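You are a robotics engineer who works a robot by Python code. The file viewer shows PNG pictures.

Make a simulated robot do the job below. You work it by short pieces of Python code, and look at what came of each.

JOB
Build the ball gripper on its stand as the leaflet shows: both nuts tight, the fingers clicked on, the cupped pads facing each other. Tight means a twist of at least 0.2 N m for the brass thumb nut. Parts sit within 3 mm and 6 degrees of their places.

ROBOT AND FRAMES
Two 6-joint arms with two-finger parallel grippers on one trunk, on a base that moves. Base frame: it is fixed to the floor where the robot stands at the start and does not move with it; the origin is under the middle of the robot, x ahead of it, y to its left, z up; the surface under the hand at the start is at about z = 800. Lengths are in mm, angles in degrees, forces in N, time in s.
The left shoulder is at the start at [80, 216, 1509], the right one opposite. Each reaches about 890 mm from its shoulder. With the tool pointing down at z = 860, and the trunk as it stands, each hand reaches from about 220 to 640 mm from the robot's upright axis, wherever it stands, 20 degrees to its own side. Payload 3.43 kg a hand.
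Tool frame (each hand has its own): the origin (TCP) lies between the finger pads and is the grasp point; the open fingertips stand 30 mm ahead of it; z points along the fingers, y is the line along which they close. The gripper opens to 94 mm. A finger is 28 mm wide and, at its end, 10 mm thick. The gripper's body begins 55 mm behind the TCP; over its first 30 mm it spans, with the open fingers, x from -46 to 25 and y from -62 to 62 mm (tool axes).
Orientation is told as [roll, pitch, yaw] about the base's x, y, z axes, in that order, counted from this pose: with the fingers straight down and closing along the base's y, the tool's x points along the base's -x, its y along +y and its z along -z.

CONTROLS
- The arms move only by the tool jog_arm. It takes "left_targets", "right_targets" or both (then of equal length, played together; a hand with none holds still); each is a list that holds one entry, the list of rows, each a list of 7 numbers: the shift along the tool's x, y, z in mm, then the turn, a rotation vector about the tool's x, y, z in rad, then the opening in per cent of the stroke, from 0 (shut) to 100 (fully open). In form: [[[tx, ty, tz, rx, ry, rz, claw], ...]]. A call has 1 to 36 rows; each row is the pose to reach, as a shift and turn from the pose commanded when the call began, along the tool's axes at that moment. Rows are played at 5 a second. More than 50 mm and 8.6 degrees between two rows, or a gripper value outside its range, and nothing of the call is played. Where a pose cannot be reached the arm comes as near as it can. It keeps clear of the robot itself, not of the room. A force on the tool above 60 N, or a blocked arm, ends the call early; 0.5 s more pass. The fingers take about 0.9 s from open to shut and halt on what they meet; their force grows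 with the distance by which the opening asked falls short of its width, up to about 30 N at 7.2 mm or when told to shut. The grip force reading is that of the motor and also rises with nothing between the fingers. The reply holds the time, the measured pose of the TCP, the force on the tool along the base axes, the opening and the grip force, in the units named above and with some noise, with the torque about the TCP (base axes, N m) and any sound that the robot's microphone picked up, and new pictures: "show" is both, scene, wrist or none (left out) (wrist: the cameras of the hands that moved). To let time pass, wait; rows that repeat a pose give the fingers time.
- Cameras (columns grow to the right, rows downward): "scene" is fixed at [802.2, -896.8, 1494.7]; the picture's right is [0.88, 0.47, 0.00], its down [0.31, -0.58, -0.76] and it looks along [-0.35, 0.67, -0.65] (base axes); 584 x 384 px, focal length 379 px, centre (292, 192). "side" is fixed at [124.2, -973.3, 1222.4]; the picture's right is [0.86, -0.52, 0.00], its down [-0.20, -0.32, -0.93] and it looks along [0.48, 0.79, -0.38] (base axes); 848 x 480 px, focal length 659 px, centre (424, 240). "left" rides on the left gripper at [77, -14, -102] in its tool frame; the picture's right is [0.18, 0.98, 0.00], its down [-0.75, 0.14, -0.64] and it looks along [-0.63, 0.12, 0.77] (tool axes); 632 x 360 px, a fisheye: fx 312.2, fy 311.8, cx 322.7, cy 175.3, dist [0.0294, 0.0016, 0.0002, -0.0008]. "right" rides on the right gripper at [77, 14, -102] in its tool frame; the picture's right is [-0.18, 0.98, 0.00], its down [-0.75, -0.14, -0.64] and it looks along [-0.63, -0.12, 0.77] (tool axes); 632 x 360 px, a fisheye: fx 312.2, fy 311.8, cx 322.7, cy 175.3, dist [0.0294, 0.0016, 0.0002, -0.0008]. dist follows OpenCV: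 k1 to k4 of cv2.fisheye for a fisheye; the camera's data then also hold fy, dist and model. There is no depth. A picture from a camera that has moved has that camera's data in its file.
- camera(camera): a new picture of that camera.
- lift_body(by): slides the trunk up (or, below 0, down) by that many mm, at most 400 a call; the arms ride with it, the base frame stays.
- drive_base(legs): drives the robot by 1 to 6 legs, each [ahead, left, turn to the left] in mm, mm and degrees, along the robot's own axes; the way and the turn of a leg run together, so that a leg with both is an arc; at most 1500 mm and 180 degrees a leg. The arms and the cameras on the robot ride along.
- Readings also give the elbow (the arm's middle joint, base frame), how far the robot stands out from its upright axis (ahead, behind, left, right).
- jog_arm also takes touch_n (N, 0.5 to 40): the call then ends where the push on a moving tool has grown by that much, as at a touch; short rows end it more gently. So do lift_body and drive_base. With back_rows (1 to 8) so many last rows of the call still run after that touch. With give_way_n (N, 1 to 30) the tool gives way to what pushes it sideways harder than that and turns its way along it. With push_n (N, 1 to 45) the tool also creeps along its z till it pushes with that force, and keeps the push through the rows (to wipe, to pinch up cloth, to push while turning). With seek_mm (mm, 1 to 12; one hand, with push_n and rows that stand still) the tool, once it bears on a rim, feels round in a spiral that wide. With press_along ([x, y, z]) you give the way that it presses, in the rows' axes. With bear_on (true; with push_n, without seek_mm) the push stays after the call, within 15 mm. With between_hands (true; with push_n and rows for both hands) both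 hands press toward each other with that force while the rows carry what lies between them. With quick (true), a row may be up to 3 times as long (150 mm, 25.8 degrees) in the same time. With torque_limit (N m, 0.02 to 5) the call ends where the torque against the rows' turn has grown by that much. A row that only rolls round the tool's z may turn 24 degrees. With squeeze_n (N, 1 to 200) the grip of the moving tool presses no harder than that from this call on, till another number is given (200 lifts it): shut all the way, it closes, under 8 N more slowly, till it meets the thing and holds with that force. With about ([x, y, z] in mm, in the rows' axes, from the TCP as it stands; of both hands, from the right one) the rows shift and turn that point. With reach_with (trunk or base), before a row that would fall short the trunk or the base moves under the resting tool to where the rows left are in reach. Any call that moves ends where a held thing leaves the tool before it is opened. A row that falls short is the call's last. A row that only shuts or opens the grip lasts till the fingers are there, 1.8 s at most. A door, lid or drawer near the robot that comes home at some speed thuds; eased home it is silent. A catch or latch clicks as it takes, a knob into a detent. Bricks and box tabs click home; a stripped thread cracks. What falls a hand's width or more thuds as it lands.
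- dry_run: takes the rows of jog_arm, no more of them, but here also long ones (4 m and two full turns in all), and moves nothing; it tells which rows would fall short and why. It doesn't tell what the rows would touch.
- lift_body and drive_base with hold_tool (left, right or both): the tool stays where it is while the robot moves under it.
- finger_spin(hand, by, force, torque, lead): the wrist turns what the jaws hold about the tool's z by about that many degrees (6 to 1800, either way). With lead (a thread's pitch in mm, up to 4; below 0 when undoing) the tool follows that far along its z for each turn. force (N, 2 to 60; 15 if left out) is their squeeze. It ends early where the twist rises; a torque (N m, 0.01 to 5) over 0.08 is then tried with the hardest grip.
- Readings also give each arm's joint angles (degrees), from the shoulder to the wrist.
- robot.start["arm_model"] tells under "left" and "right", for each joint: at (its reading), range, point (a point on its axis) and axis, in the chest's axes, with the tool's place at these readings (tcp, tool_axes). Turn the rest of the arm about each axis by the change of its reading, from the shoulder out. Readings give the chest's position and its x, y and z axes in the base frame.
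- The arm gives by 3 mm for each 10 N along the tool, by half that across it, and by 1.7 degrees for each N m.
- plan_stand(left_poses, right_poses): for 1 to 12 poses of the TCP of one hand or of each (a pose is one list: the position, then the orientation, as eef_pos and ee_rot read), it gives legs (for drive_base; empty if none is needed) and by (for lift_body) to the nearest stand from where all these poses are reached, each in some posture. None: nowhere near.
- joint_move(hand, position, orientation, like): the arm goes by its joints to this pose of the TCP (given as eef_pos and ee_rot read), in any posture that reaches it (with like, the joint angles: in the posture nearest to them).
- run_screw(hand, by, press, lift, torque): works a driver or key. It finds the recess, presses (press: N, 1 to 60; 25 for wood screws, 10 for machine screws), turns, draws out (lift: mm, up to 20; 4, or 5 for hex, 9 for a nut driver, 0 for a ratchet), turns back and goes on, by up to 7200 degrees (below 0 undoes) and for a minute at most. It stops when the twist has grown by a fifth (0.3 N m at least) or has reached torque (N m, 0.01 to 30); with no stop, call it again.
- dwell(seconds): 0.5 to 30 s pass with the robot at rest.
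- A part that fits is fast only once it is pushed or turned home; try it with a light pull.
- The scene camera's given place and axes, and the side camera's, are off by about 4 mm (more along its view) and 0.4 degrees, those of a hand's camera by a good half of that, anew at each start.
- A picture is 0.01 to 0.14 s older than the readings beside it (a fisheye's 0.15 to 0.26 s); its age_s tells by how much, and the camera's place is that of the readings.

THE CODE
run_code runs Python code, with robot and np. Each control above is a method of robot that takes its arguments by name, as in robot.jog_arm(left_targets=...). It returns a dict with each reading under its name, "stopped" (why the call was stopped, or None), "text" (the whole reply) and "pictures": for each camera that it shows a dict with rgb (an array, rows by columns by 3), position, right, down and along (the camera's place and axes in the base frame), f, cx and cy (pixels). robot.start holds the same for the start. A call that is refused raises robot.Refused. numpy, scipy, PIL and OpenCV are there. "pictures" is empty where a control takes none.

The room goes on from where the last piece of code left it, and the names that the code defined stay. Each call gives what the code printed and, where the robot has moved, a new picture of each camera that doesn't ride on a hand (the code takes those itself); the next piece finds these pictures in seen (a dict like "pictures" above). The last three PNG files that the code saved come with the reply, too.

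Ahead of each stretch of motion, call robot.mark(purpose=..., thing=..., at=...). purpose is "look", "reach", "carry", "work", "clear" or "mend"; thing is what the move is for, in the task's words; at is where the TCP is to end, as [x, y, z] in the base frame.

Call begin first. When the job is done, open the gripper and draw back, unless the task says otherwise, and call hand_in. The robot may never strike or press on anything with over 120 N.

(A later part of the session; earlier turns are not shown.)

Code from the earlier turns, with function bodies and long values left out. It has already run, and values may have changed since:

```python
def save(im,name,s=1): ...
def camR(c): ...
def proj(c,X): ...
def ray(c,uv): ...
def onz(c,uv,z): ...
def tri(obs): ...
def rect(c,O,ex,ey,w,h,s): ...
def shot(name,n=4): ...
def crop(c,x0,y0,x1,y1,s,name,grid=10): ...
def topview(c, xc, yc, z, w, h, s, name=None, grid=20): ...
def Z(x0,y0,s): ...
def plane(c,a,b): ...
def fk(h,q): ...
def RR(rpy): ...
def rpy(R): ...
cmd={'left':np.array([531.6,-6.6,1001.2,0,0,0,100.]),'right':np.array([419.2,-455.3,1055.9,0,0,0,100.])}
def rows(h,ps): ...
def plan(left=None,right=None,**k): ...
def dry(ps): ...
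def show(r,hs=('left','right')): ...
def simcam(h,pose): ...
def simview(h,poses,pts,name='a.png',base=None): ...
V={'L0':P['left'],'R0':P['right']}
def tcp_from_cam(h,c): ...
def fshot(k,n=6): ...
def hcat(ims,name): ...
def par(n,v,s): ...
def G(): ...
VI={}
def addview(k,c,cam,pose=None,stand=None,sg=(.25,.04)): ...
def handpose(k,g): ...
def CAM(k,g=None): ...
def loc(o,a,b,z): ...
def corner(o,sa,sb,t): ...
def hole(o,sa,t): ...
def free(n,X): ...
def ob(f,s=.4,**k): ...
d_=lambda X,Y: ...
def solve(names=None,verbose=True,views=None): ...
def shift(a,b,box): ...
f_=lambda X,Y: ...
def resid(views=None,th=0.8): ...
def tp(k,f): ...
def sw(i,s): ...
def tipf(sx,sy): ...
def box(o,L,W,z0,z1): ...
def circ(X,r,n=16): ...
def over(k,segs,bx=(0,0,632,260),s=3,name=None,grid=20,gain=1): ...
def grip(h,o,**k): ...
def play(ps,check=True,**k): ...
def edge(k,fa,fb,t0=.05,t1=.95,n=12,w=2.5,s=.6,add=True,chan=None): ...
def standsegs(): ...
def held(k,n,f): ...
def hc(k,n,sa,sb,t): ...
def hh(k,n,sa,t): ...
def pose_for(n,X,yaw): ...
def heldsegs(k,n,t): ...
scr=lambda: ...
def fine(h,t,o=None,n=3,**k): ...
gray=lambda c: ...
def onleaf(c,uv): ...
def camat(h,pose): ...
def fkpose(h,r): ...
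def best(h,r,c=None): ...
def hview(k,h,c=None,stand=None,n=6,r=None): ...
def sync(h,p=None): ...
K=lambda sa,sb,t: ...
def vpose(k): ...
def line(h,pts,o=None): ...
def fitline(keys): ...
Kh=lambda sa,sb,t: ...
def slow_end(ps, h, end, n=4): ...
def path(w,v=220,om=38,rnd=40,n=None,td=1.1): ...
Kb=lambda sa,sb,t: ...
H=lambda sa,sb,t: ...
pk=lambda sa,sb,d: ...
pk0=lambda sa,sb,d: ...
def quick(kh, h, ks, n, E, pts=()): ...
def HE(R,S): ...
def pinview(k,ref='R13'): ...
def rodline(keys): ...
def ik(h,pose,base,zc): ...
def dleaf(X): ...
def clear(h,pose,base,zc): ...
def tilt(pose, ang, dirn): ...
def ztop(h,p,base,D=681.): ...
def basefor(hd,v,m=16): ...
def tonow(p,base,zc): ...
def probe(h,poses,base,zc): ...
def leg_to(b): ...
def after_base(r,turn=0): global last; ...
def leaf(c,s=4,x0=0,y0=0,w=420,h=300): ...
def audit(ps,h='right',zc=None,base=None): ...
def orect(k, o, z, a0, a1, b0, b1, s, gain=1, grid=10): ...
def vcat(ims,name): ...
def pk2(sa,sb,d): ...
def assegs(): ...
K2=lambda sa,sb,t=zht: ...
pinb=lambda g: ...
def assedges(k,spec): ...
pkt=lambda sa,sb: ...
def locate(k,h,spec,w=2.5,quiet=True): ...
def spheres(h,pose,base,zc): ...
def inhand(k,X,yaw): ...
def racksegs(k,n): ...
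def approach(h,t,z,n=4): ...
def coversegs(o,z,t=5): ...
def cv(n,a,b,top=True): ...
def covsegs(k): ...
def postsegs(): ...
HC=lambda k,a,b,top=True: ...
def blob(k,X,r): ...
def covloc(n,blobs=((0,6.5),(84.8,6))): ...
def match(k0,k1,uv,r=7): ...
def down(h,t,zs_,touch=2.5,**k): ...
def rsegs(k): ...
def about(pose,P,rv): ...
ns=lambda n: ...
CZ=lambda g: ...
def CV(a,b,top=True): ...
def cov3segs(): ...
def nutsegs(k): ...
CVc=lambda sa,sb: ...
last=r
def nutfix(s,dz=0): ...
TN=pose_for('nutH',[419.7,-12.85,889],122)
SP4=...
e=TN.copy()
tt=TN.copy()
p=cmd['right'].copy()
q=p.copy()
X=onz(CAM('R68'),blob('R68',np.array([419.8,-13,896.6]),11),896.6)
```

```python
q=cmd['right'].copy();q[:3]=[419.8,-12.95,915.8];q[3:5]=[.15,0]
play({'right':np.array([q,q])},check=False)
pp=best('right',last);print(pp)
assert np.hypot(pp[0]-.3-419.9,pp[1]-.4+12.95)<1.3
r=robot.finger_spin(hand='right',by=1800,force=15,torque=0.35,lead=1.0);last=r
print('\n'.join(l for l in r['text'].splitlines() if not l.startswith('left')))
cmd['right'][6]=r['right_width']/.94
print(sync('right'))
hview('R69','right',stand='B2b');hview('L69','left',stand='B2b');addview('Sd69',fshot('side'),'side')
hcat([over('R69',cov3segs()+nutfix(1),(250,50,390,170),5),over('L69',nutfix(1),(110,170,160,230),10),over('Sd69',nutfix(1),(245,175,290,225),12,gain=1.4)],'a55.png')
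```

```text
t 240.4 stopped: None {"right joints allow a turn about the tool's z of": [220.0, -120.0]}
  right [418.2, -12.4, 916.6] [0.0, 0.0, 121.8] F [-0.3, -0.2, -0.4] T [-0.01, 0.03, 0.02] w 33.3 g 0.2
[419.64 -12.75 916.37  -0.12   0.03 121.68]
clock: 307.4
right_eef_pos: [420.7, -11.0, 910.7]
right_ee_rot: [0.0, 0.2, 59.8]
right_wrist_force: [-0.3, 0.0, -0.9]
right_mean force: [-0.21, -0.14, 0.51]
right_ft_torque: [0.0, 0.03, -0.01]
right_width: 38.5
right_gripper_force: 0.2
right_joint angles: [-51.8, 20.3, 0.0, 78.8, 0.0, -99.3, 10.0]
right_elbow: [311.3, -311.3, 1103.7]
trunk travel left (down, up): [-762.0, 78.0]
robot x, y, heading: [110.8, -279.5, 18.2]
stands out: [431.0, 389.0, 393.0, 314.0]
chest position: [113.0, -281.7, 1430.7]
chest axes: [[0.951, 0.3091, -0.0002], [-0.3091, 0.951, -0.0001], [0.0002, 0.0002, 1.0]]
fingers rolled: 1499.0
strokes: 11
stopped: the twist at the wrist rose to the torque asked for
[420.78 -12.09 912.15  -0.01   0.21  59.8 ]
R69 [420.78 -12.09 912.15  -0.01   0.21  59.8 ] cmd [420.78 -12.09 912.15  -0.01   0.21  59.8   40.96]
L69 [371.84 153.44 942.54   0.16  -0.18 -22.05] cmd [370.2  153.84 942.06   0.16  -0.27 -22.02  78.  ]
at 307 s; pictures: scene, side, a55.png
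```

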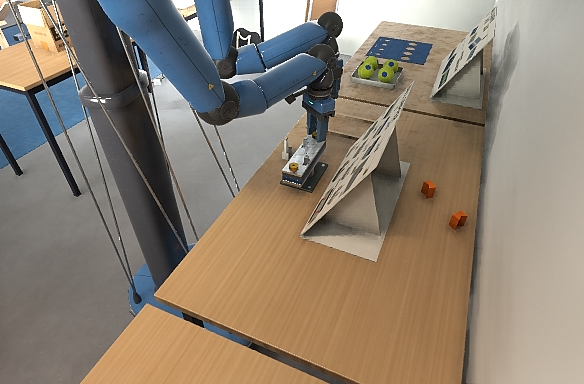

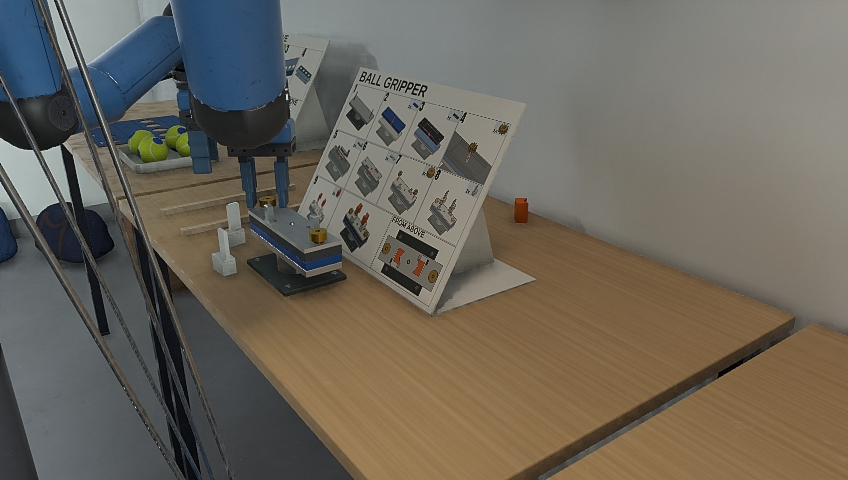

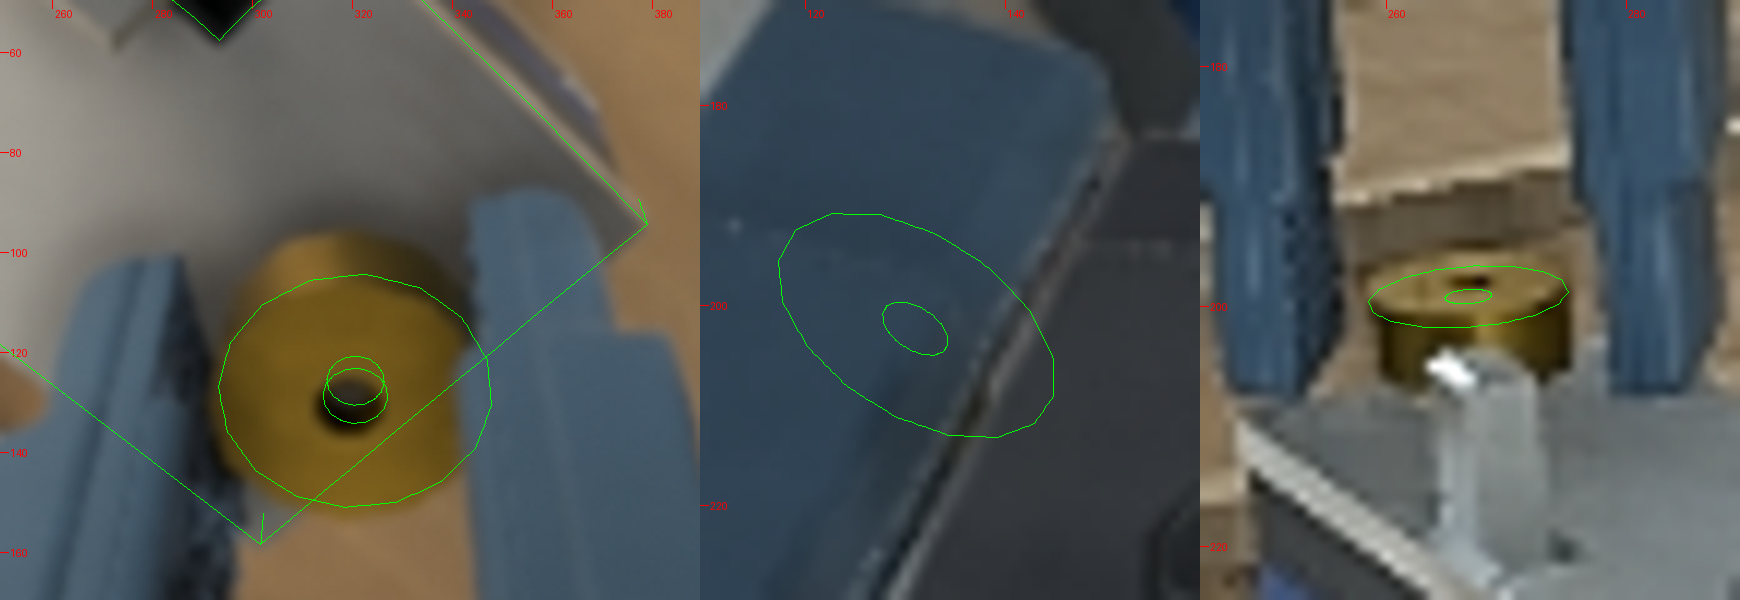

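```python
hcat([over('R64',[],(400,20,540,150),6,grid=10,gain=1.3),over('L61',[],(45,45,145,130),9,grid=10,gain=1.3)],'a56.png')
hcat([over('Sd61',[],(200,190,260,285),10,grid=10,gain=1.4),over('Sc61',[],(270,115,330,170),12,grid=10,gain=1.1)],'a57.png')
hcat([over('L61',[],(170,50,260,140),8,grid=10,gain=1.3),over('R69',[],(330,0,632,200),3,grid=20,gain=1.3)],'a58.png')
print([(k,VI[k][1]) for k in V if k[0]=='L' and VI[k][1] is not None][:16])
```

```text
[('L0', array([ 531.51,   -6.4 , 1000.33,   -0.  ,    0.01,   -0.  ])), ('L1', array([385.3 ,  24.77, 990.38,   0.14,  -0.12, -21.74])), ('L2', array([385.32,  24.77, 990.38,   0.13,  -0.13, -21.74])), ('L3', array([348.84, 204.2 , 913.02,  -0.02,  -0.08, -85.43])), ('L11', array([348.34, 207.23, 845.06,   0.02,  -0.15, -85.33])), ('L12', array([347.83, 207.23, 844.16,  -0.1 ,  -0.14, -85.28])), ('L13', array([424.42, -97.22, 926.06,   0.11,  -0.06, -85.34])), ('L14', array([426.62, -97.12, 913.42,   0.08,  -0.08, -85.37])), ('L15', array([428.16, -97.35, 906.12,  -0.09,   0.33, -85.52])), ('L16', array([428.  , -97.17, 905.52,   0.4 ,  -0.98, -85.6 ])), ('L17', array([427.04, -94.77, 905.16,   0.33,  -2.64, -85.18])), ('L18', array([426.48, -96.16, 889.16,   0.18,  -2.35, -85.38])), ('L26', array([419.8 , 133.12, 942.74,   0.17,  -0.22, -26.45])), ('L29', array([419.89, 133.05, 942.72,   0.17,  -0.22, -26.5 ])), ('L31', array([370.81, 153.66, 941.96,   0.16,  -0.18, -22.05])), ('L33', array([370.92, 153.77, 941.76,   0.13,  -0.18, -22.05]))]
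at 307 s; pictures: a56.png, a57.png, a58.png
```

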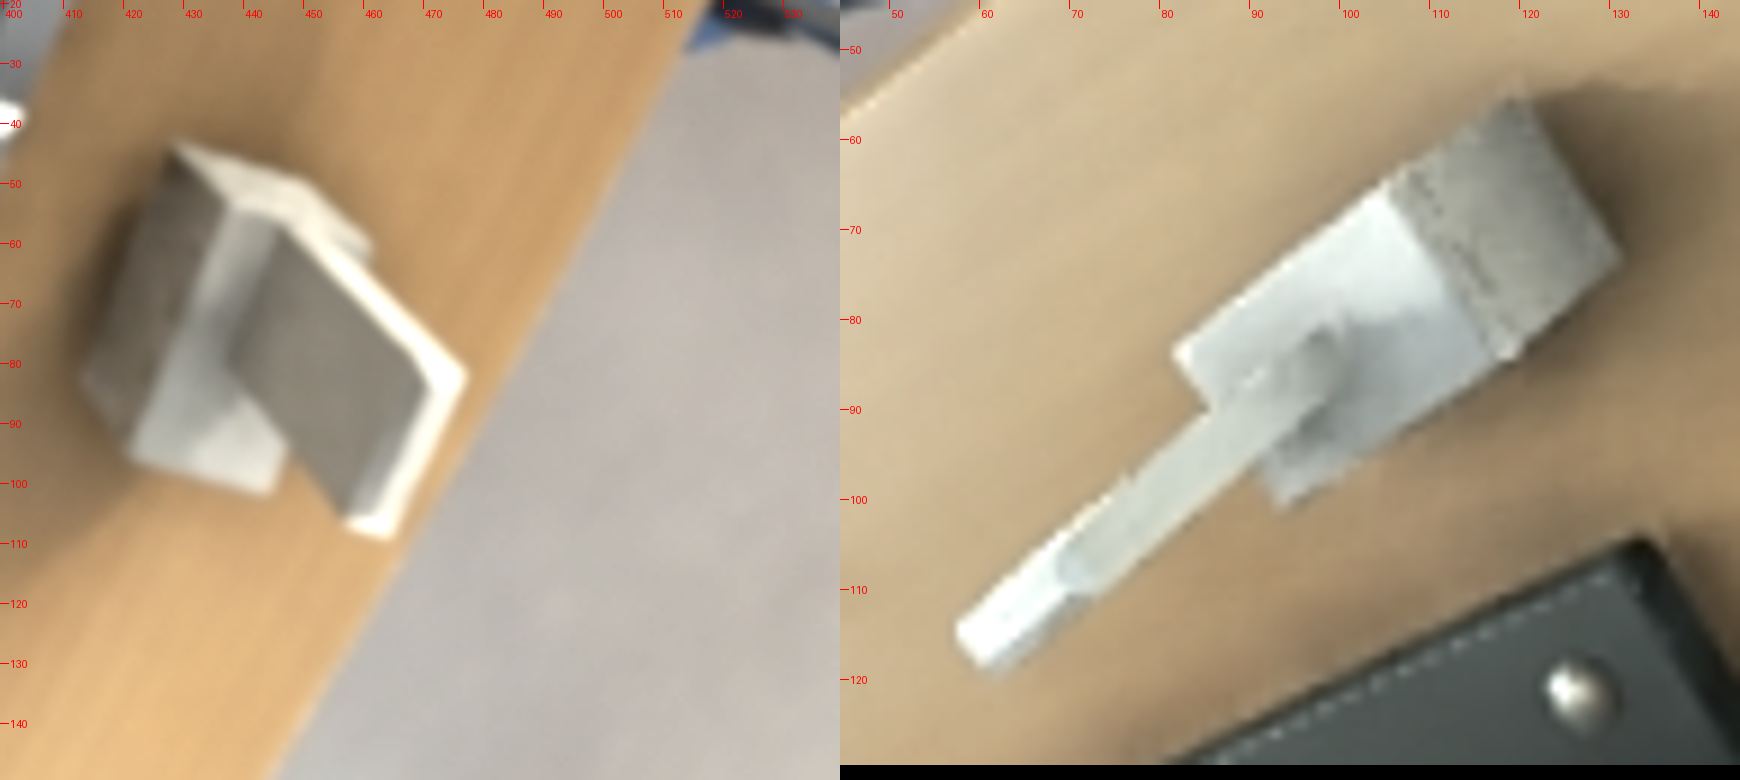

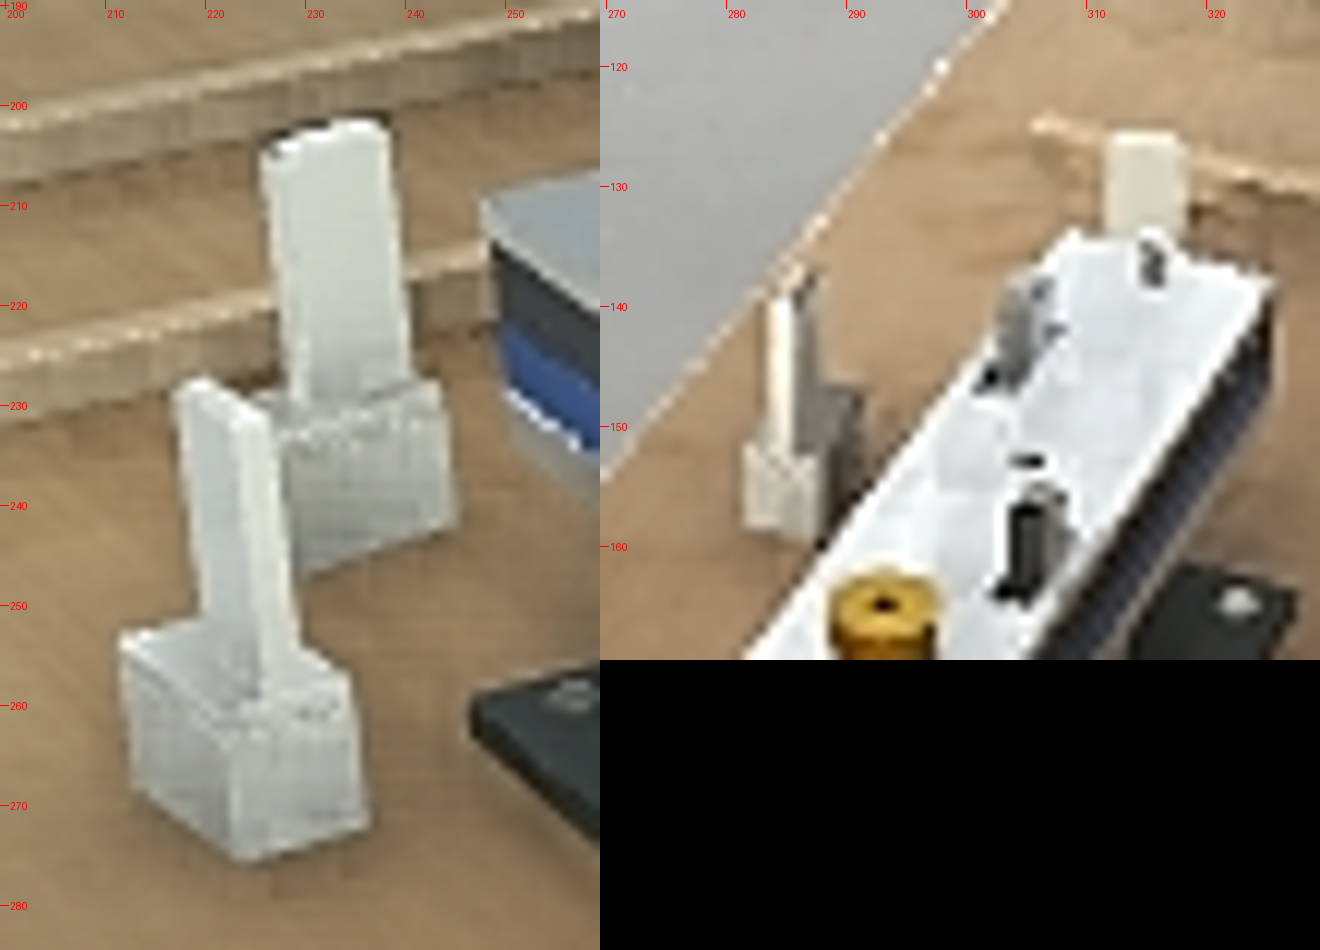

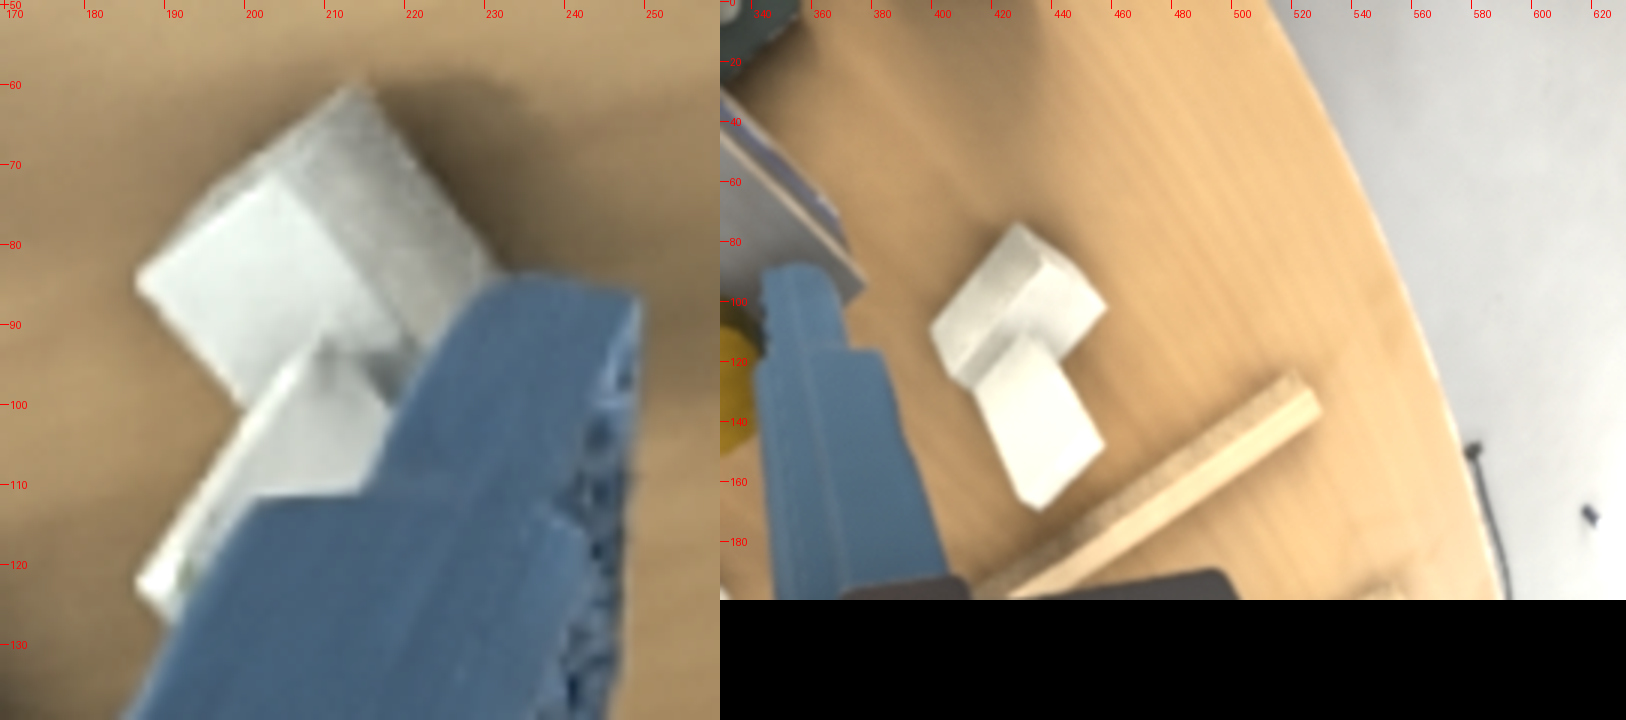

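```python
par('f1',[338,-50,97],[10,10,15]);par('f2',[384,60,190],[10,10,15]);par('fd',[10,27,10.5,26,10,3,72],[2,3,2,3,2,1,3])
def FP(n,ia,sb,iz):
    # ia: 0 blade end, 1 socket end of the base; 2,3 the blade's edges. iz: 0 bottom, 1 top of base, 2 top of blade
    def f(g):
        d=g['fd'];a=[-d[0],d[1],-d[4],d[4]][ia];b=sb*(d[2] if ia<2 else d[5]);return loc(g[n],a,b,g['zt'][0]+[0,d[3],d[6]][iz])
    return f
n='f1'
for key,uv in [((0,-1,0),(428,43)),((0,-1,1),(437.3,54)),((1,-1,1),(420.7,96)),((1,1,1),(444.5,102)),((0,1,1),(461.5,60)),((1,-1,0),(412.5,82.5)),((0,1,0),(450,49.5)),((2,-1,1),(445.8,57)),((3,-1,1),(436.7,80))]: ob(FP(n,*key),s=.6,R65=uv)
for key,uv in [((1,1,0),(119.5,54.7)),((1,-1,0),(131.5,73)),((1,1,1),(104.7,65)),((1,-1,1),(117.3,85)),((0,1,1),(81.3,83.5)),((0,-1,1),(93.3,101))]: ob(FP(n,*key),s=.6,L61=uv)
for key,uv in [((1,1,1),(211.5,253)),((1,1,0),(212.8,268)),((0,1,0),(223.5,275.7)),((0,-1,0),(236.3,271.8)),((0,-1,1),(234.3,257))]: ob(FP(n,*key),s=.7,Sd61=uv)
n='f2'
for key,uv in [((1,-1,0),(213.7,59.5)),((1,-1,1),(203.5,71)),((1,1,1),(186.2,84.7))]: ob(FP(n,*key),s=.6,L61=uv)
for key,uv in [((1,1,0),(429,73.7)),((1,-1,1),(459,102)),((0,1,0),(399.5,109.5))]: ob(FP(n,*key),s=1.5,R69=uv)
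for key,uv in [((0,1,0),(245.2,241.7)),((0,1,1),(243.3,227.6))]: ob(FP(n,*key),s=.7,Sd61=uv)
solve(['f1','f2','fd'],views=['R65','L61','Sd61','R69'])
def fsegs_(P):
    S=[]
    for ia,z0,z1 in (((0,1),0,1),((2,3),1,2)):
        c=[(ia[0],1),(ia[0],-1),(ia[1],-1),(ia[1],1)]
        for i in range(4): S+=[(P(*c[i],z1),P(*c[(i+1)%4],z1)),(P(*c[i],z0),P(*c[(i+1)%4],z0)),(P(*c[i],z0),P(*c[i],z1))]
    return S
def fsegs(n):
    g=G();return fsegs_(lambda *k:FP(n,*k)(g))
S=fsegs('f1')+fsegs('f2')
hcat([over('R65',S,(400,20,500,130),7,grid=10,gain=1.3),over('L61',S,(45,45,255,135),5,grid=10,gain=1.3)],'a59.png')
hcat([over('Sd61',S,(200,190,260,285),8,grid=10,gain=1.4),over('R69',S,(380,60,480,180),6,grid=10,gain=1.1),over('R65',S,(300,140,360,210),8,grid=10,gain=1.1)],'a60.png')
```

```text
f1 [337.91 -46.89 100.21] +- [0.18 0.33 0.42]
f2 [383.17  61.93 199.51] +- [0.47 0.57 1.19]
fd [10.64 25.93 10.37 23.55  9.63  3.22 72.  ] +- [0.41 0.41 0.14 0.28 0.33 0.37 3.  ]
{'L61': 0.67, 'R65': 0.54, 'R69': 0.65, 'Sd61': 0.49}
at 307 s; pictures: a59.png, a60.png
```

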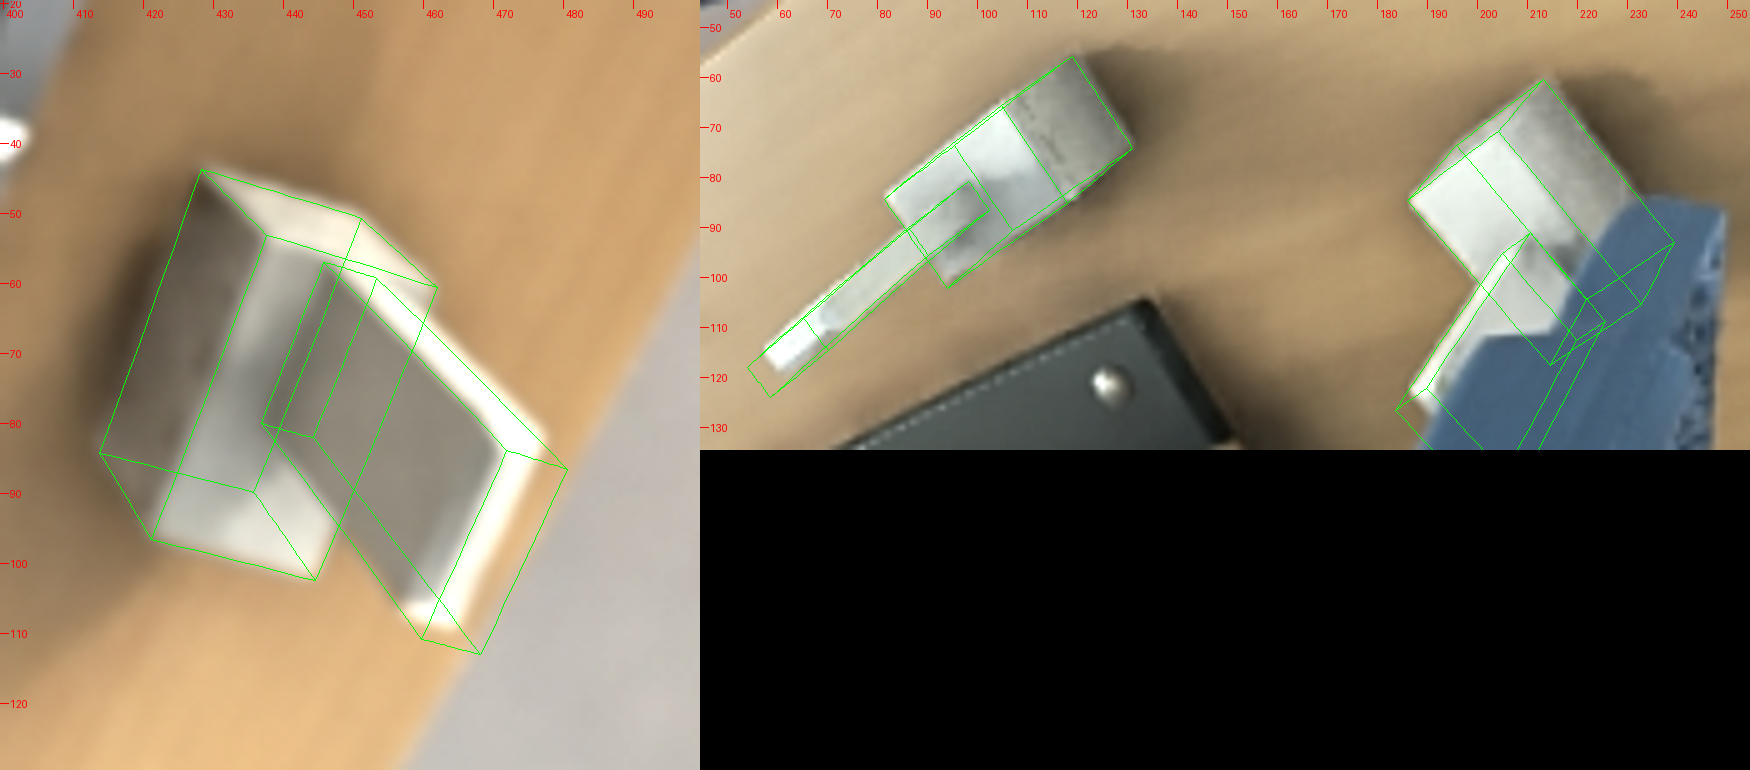

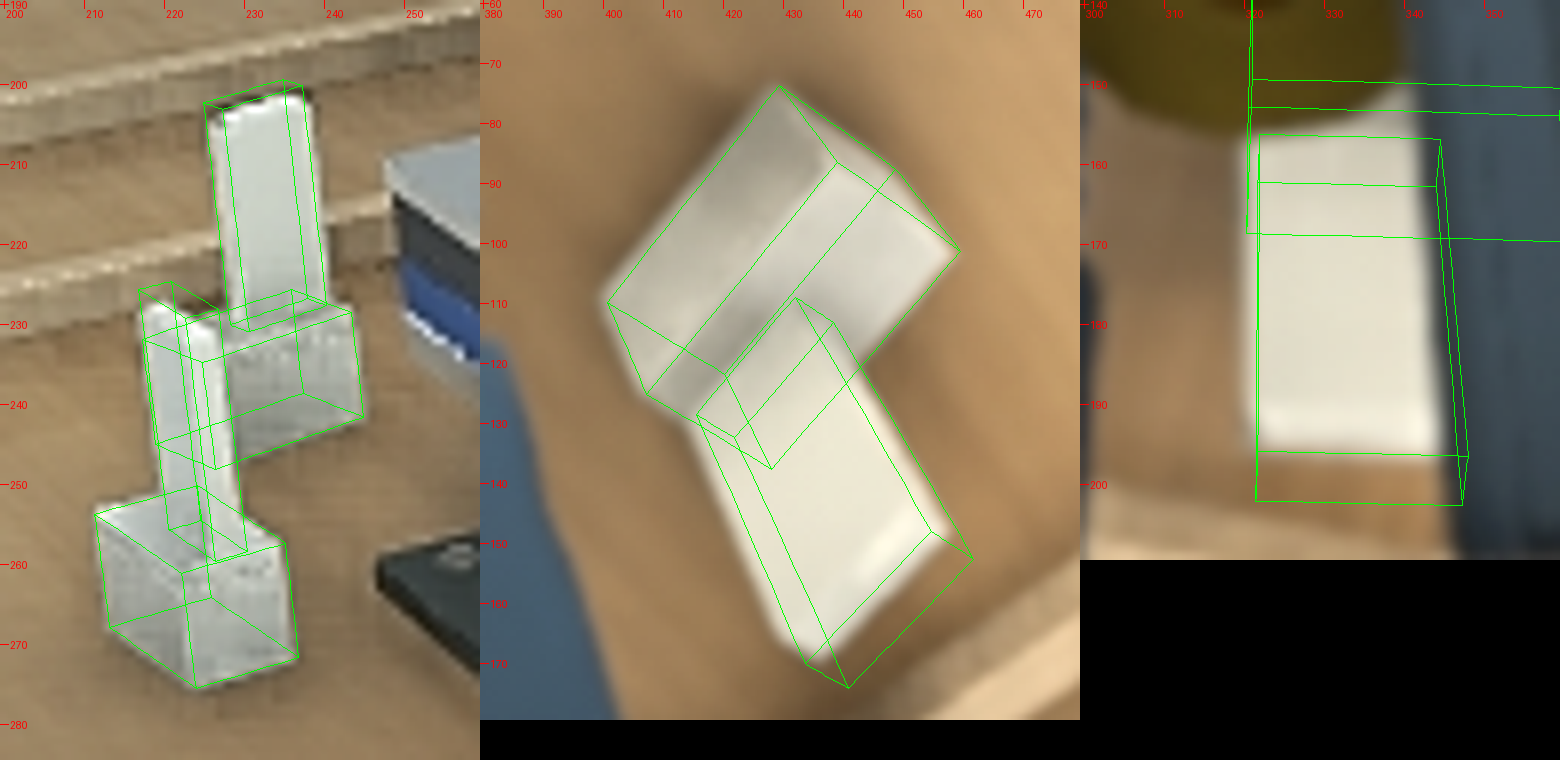

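```python
par('fd',[10,26.7,10.3,23.6,10,3,69.5],[.1,.15,.1,.3,.1,.1,1]);solve(['f1','f2','fd'],views=['R65','L61','Sd61','R69'])
print([onz(CAM('R69'),uv,808) for uv in [(522,126),(430,195)]])
def pad_rows(a,n,front=True,h=None):
    a=np.array(a);k=n-len(a)
    if k<=0: return a
    return np.vstack([np.repeat([cmd[h]],k,0),a]) if front else np.vstack([a,np.repeat(a[-1:],k,0)])
sync('left');p=cmd['right'];f2=G()['f2'];g2=loc(f2,17.5,0,872);y2=f2[2]-180
pr=plan(right=[[p[0],p[1]-2,948,0,0,59.8,41],[440,-200,952,0,0,35,48],[470,-350,952,0,0,15,55]],rnd=[12,60])['right']
pl=plan(left=[[g2[0],g2[1]+2,918,0,0,y2,40],[g2[0],g2[1],868,0,0,y2,40]],rnd=12)['left']
n=max(len(pr),len(pl)+4);ps={'right':pad_rows(pr,n,False),'left':pad_rows(pl,n,True,'left')}
print(np.c_[ps['right'][:,[0,1,2,5]],ps['left'][:,[0,1,2,5,6]]].round(0));audit(ps)
```

```text
f1 [338.07 -47.39 100.35] +- [0.16 0.17 0.42]
f2 [383.83  62.15 199.44] +- [0.31 0.56 1.18]
fd [10.02 26.64 10.32 23.6   9.97  3.02 69.5 ] +- [0.1  0.14 0.08 0.2  0.1  0.1  1.  ]
{'L61': 0.67, 'R65': 0.6, 'R69': 0.66, 'Sd61': 0.48}
[array([315.15, 132.36, 808.  ]), array([421.16, 147.22, 808.  ])]
[[ 421.  -12.  916.   60.  372.  153.  943.  -22.   78.]
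 [ 421.  -13.  935.   60.  372.  153.  943.  -22.   78.]
 [ 424.  -42.  949.   56.  372.  153.  943.  -22.   78.]
 [ 428.  -81.  949.   51.  372.  153.  943.  -22.   78.]
 [ 432. -121.  950.   46.  372.  152.  942.  -21.   77.]
 [ 436. -161.  951.   40.  371.  145.  940.  -18.   74.]
 [ 441. -200.  952.   35.  371.  131.  937.  -12.   69.]
 [ 448. -239.  952.   30.  370.  115.  933.   -5.   63.]
 [ 456. -278.  952.   25.  369.  100.  929.    1.   57.]
 [ 462. -312.  952.   20.  369.   85.  925.    8.   51.]
 [ 467. -336.  952.   17.  368.   70.  921.   14.   45.]
 [ 469. -347.  952.   15.  367.   58.  905.   19.   40.]
 [ 470. -350.  952.   15.  367.   57.  882.   19.   40.]
 [ 470. -350.  952.   15.  367.   56.  871.   19.   40.]
 [ 470. -350.  952.   15.  367.   56.  868.   19.   40.]
 [ 470. -350.  952.   15.  367.   56.  868.   19.   40.]]
16 [(87, 470, 79, -99), (97, 470, 82, -103), (103, 470, 90, -107), (104, 470, 98, -109), (104, 469, 105, -111), (105, 468, 111, -112), (105, 470, 116, -112), (104, 474, 120, -113), (102, 479, 123, -112), (100, 483, 126, -112), (104, 486, 127, -112), (107, 487, 127, -112), (108, 488, 128, -111), (108, 488, 128, -111), (108, 488, 128, -111), (108, 488, 128, -111)]
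every row is in reach
at 307 s; pictures: scene, side
```

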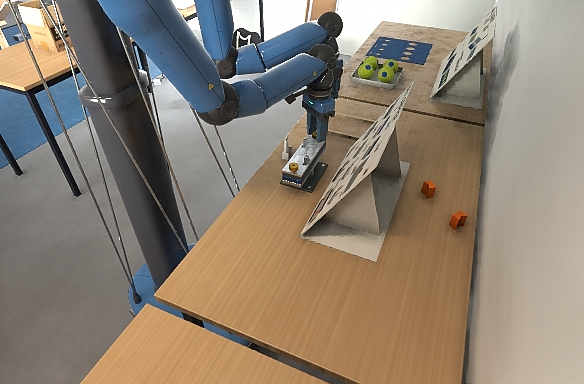

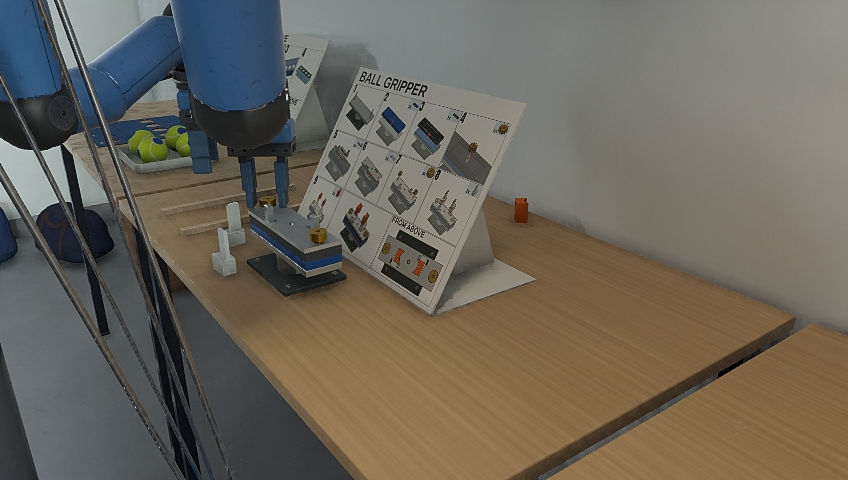

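```python
robot.mark(purpose='reach',thing='first white finger',at=[float(g2[0]),float(g2[1]),836.])
play(ps)
hview('L70','left',stand='B2b');hview('R70','right',stand='B2b');addview('Sd70',fshot('side'),'side');addview('Sc70',fshot('scene'),'scene')
S=fsegs('f1')+fsegs('f2')
hcat([over('L70',fsegs('f2'),(260,60,400,200),6,grid=10),orect('L70',[f2[0],f2[1],f2[2]],824.6,-25,40,-25,25,12,1,5)],'a61.png')
over('R70',cov3segs()+postsegs()+nutfix(1)+nutfix(-1),(470,20,632,160),7,'a62.png',gain=1.2)
```

```text
t 310.8 stopped: None {"left joints allow a turn about the tool's z of": [160.0, -170.0], "right joints allow a turn about the tool's z of": [160.0, -180.0]}
  right [470.1, -349.7, 951.7] [0.3, -0.1, 15.3] F [0.5, -0.1, -0.7] T [-0.02, -0.01, 0.01] w 49.9 g 0.2
  left [368.2, 56.4, 867.4] [-0.1, -0.2, 19.5] F [-1.2, 1.2, -1.0] T [0.01, 0.01, -0.01] w 37.7 g 0.1
L70 [368.47  55.94 868.36  -0.17  -0.15  19.47] cmd [367.33  56.33 868.     0.     0.    19.44  40.  ]
R70 [ 469.83 -350.19  951.73    0.28   -0.12   15.28] cmd [ 470. -350.  952.    0.    0.   15.   55.]
at 311 s; pictures: scene, side, a61.png, a62.png
```

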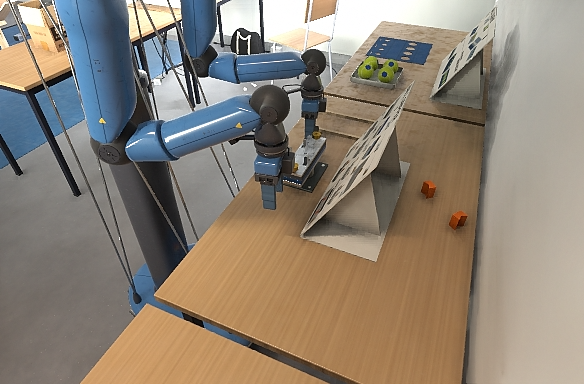

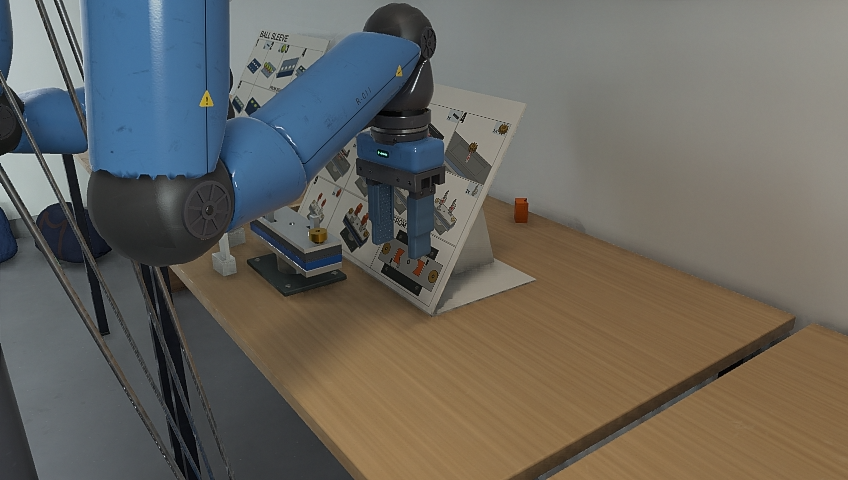

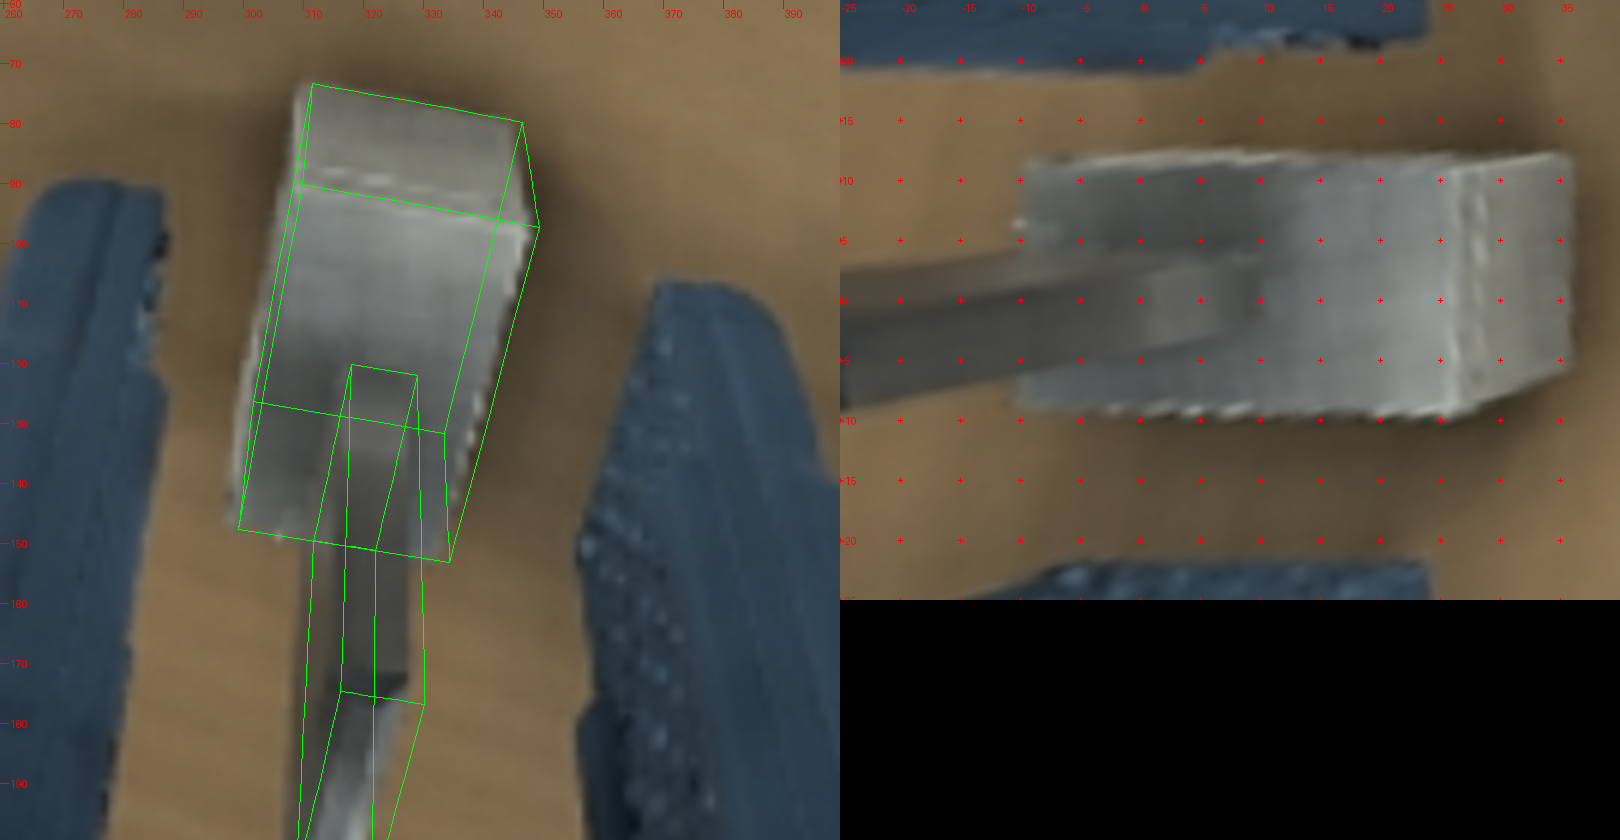

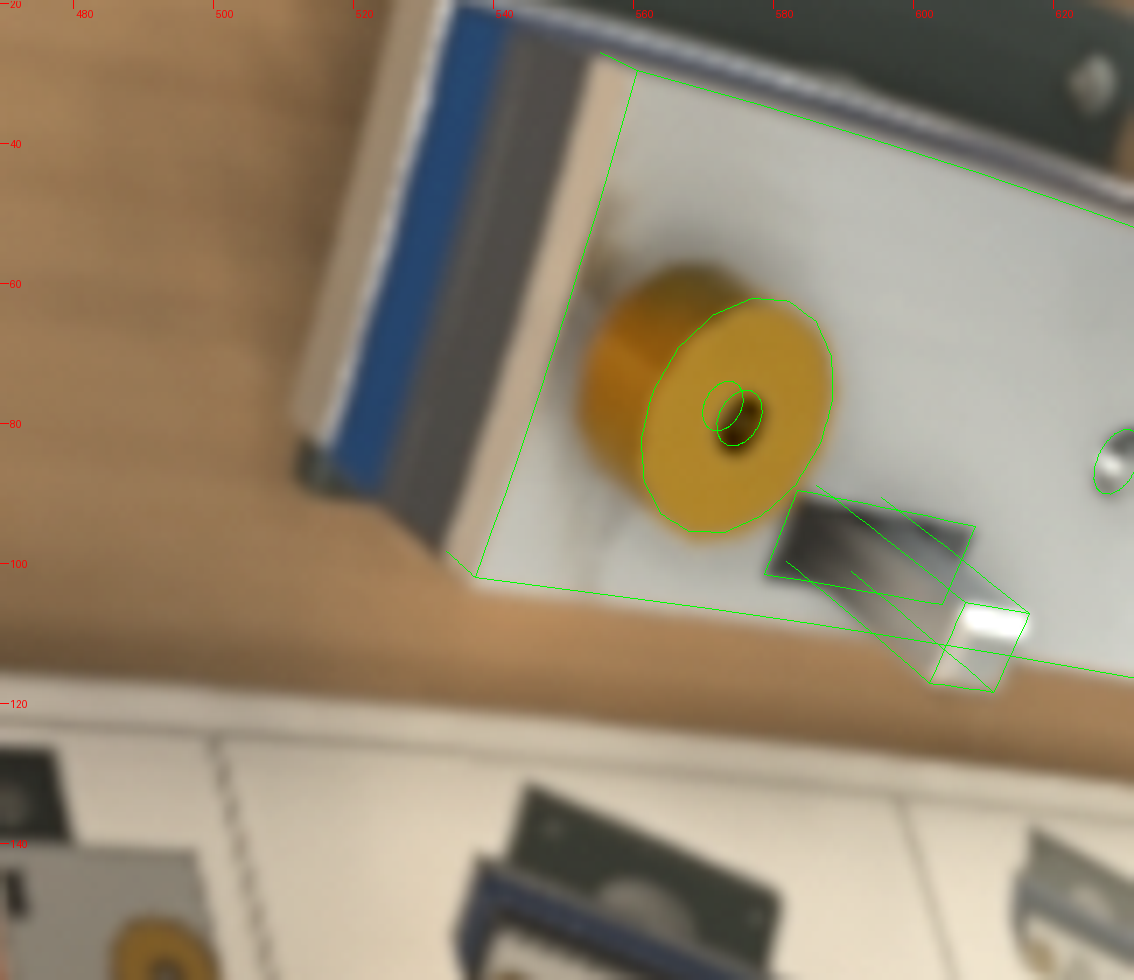

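```python
sync('left',vpose('L70'));p=cmd['left'][:6].copy();t=np.r_[loc(f2,17.5,1.1,836),0,0,19]
play(line('left',[p+(t-p)*f for f in (.2,.55,.85,.97,1)],34))
grip('left',0,check=False)
hview('L71','left',stand='B2b')
hcat([over('L71',fsegs('f2'),(260,60,400,220),6,grid=10,gain=1.3),orect('L71',[f2[0],f2[1],f2[2]],824.6,-25,45,-25,25,12,1.3,5)],'a63.png')
```

```text
t 312.1 stopped: None {"left joints allow a turn about the tool's z of": [160.0, -170.0]}
  left [366.6, 56.2, 836.7] [0.4, 0.0, 19.1] F [0.9, 0.4, 1.0] T [0.01, -0.03, -0.01] w 31.9 g 0.1
t 312.8 stopped: None {'left_mean force': [0.34, -0.08, -0.3], 'right_mean force': [0.26, 0.17, -0.09], "left joints allow a turn about the tool's z of": [160.0, -170.0]}
  left [366.7, 56.2, 836.4] [0.4, 0.0, 18.5] F [1.0, 0.4, -0.2] T [0.02, 0.02, -0.02] w 20.2 g 30.4
L71 [366.47  55.18 836.21   0.33  -0.01  18.51] cmd [367.69  55.29 836.     0.     0.    19.     0.  ]
at 313 s; pictures: scene, side, a63.png
```

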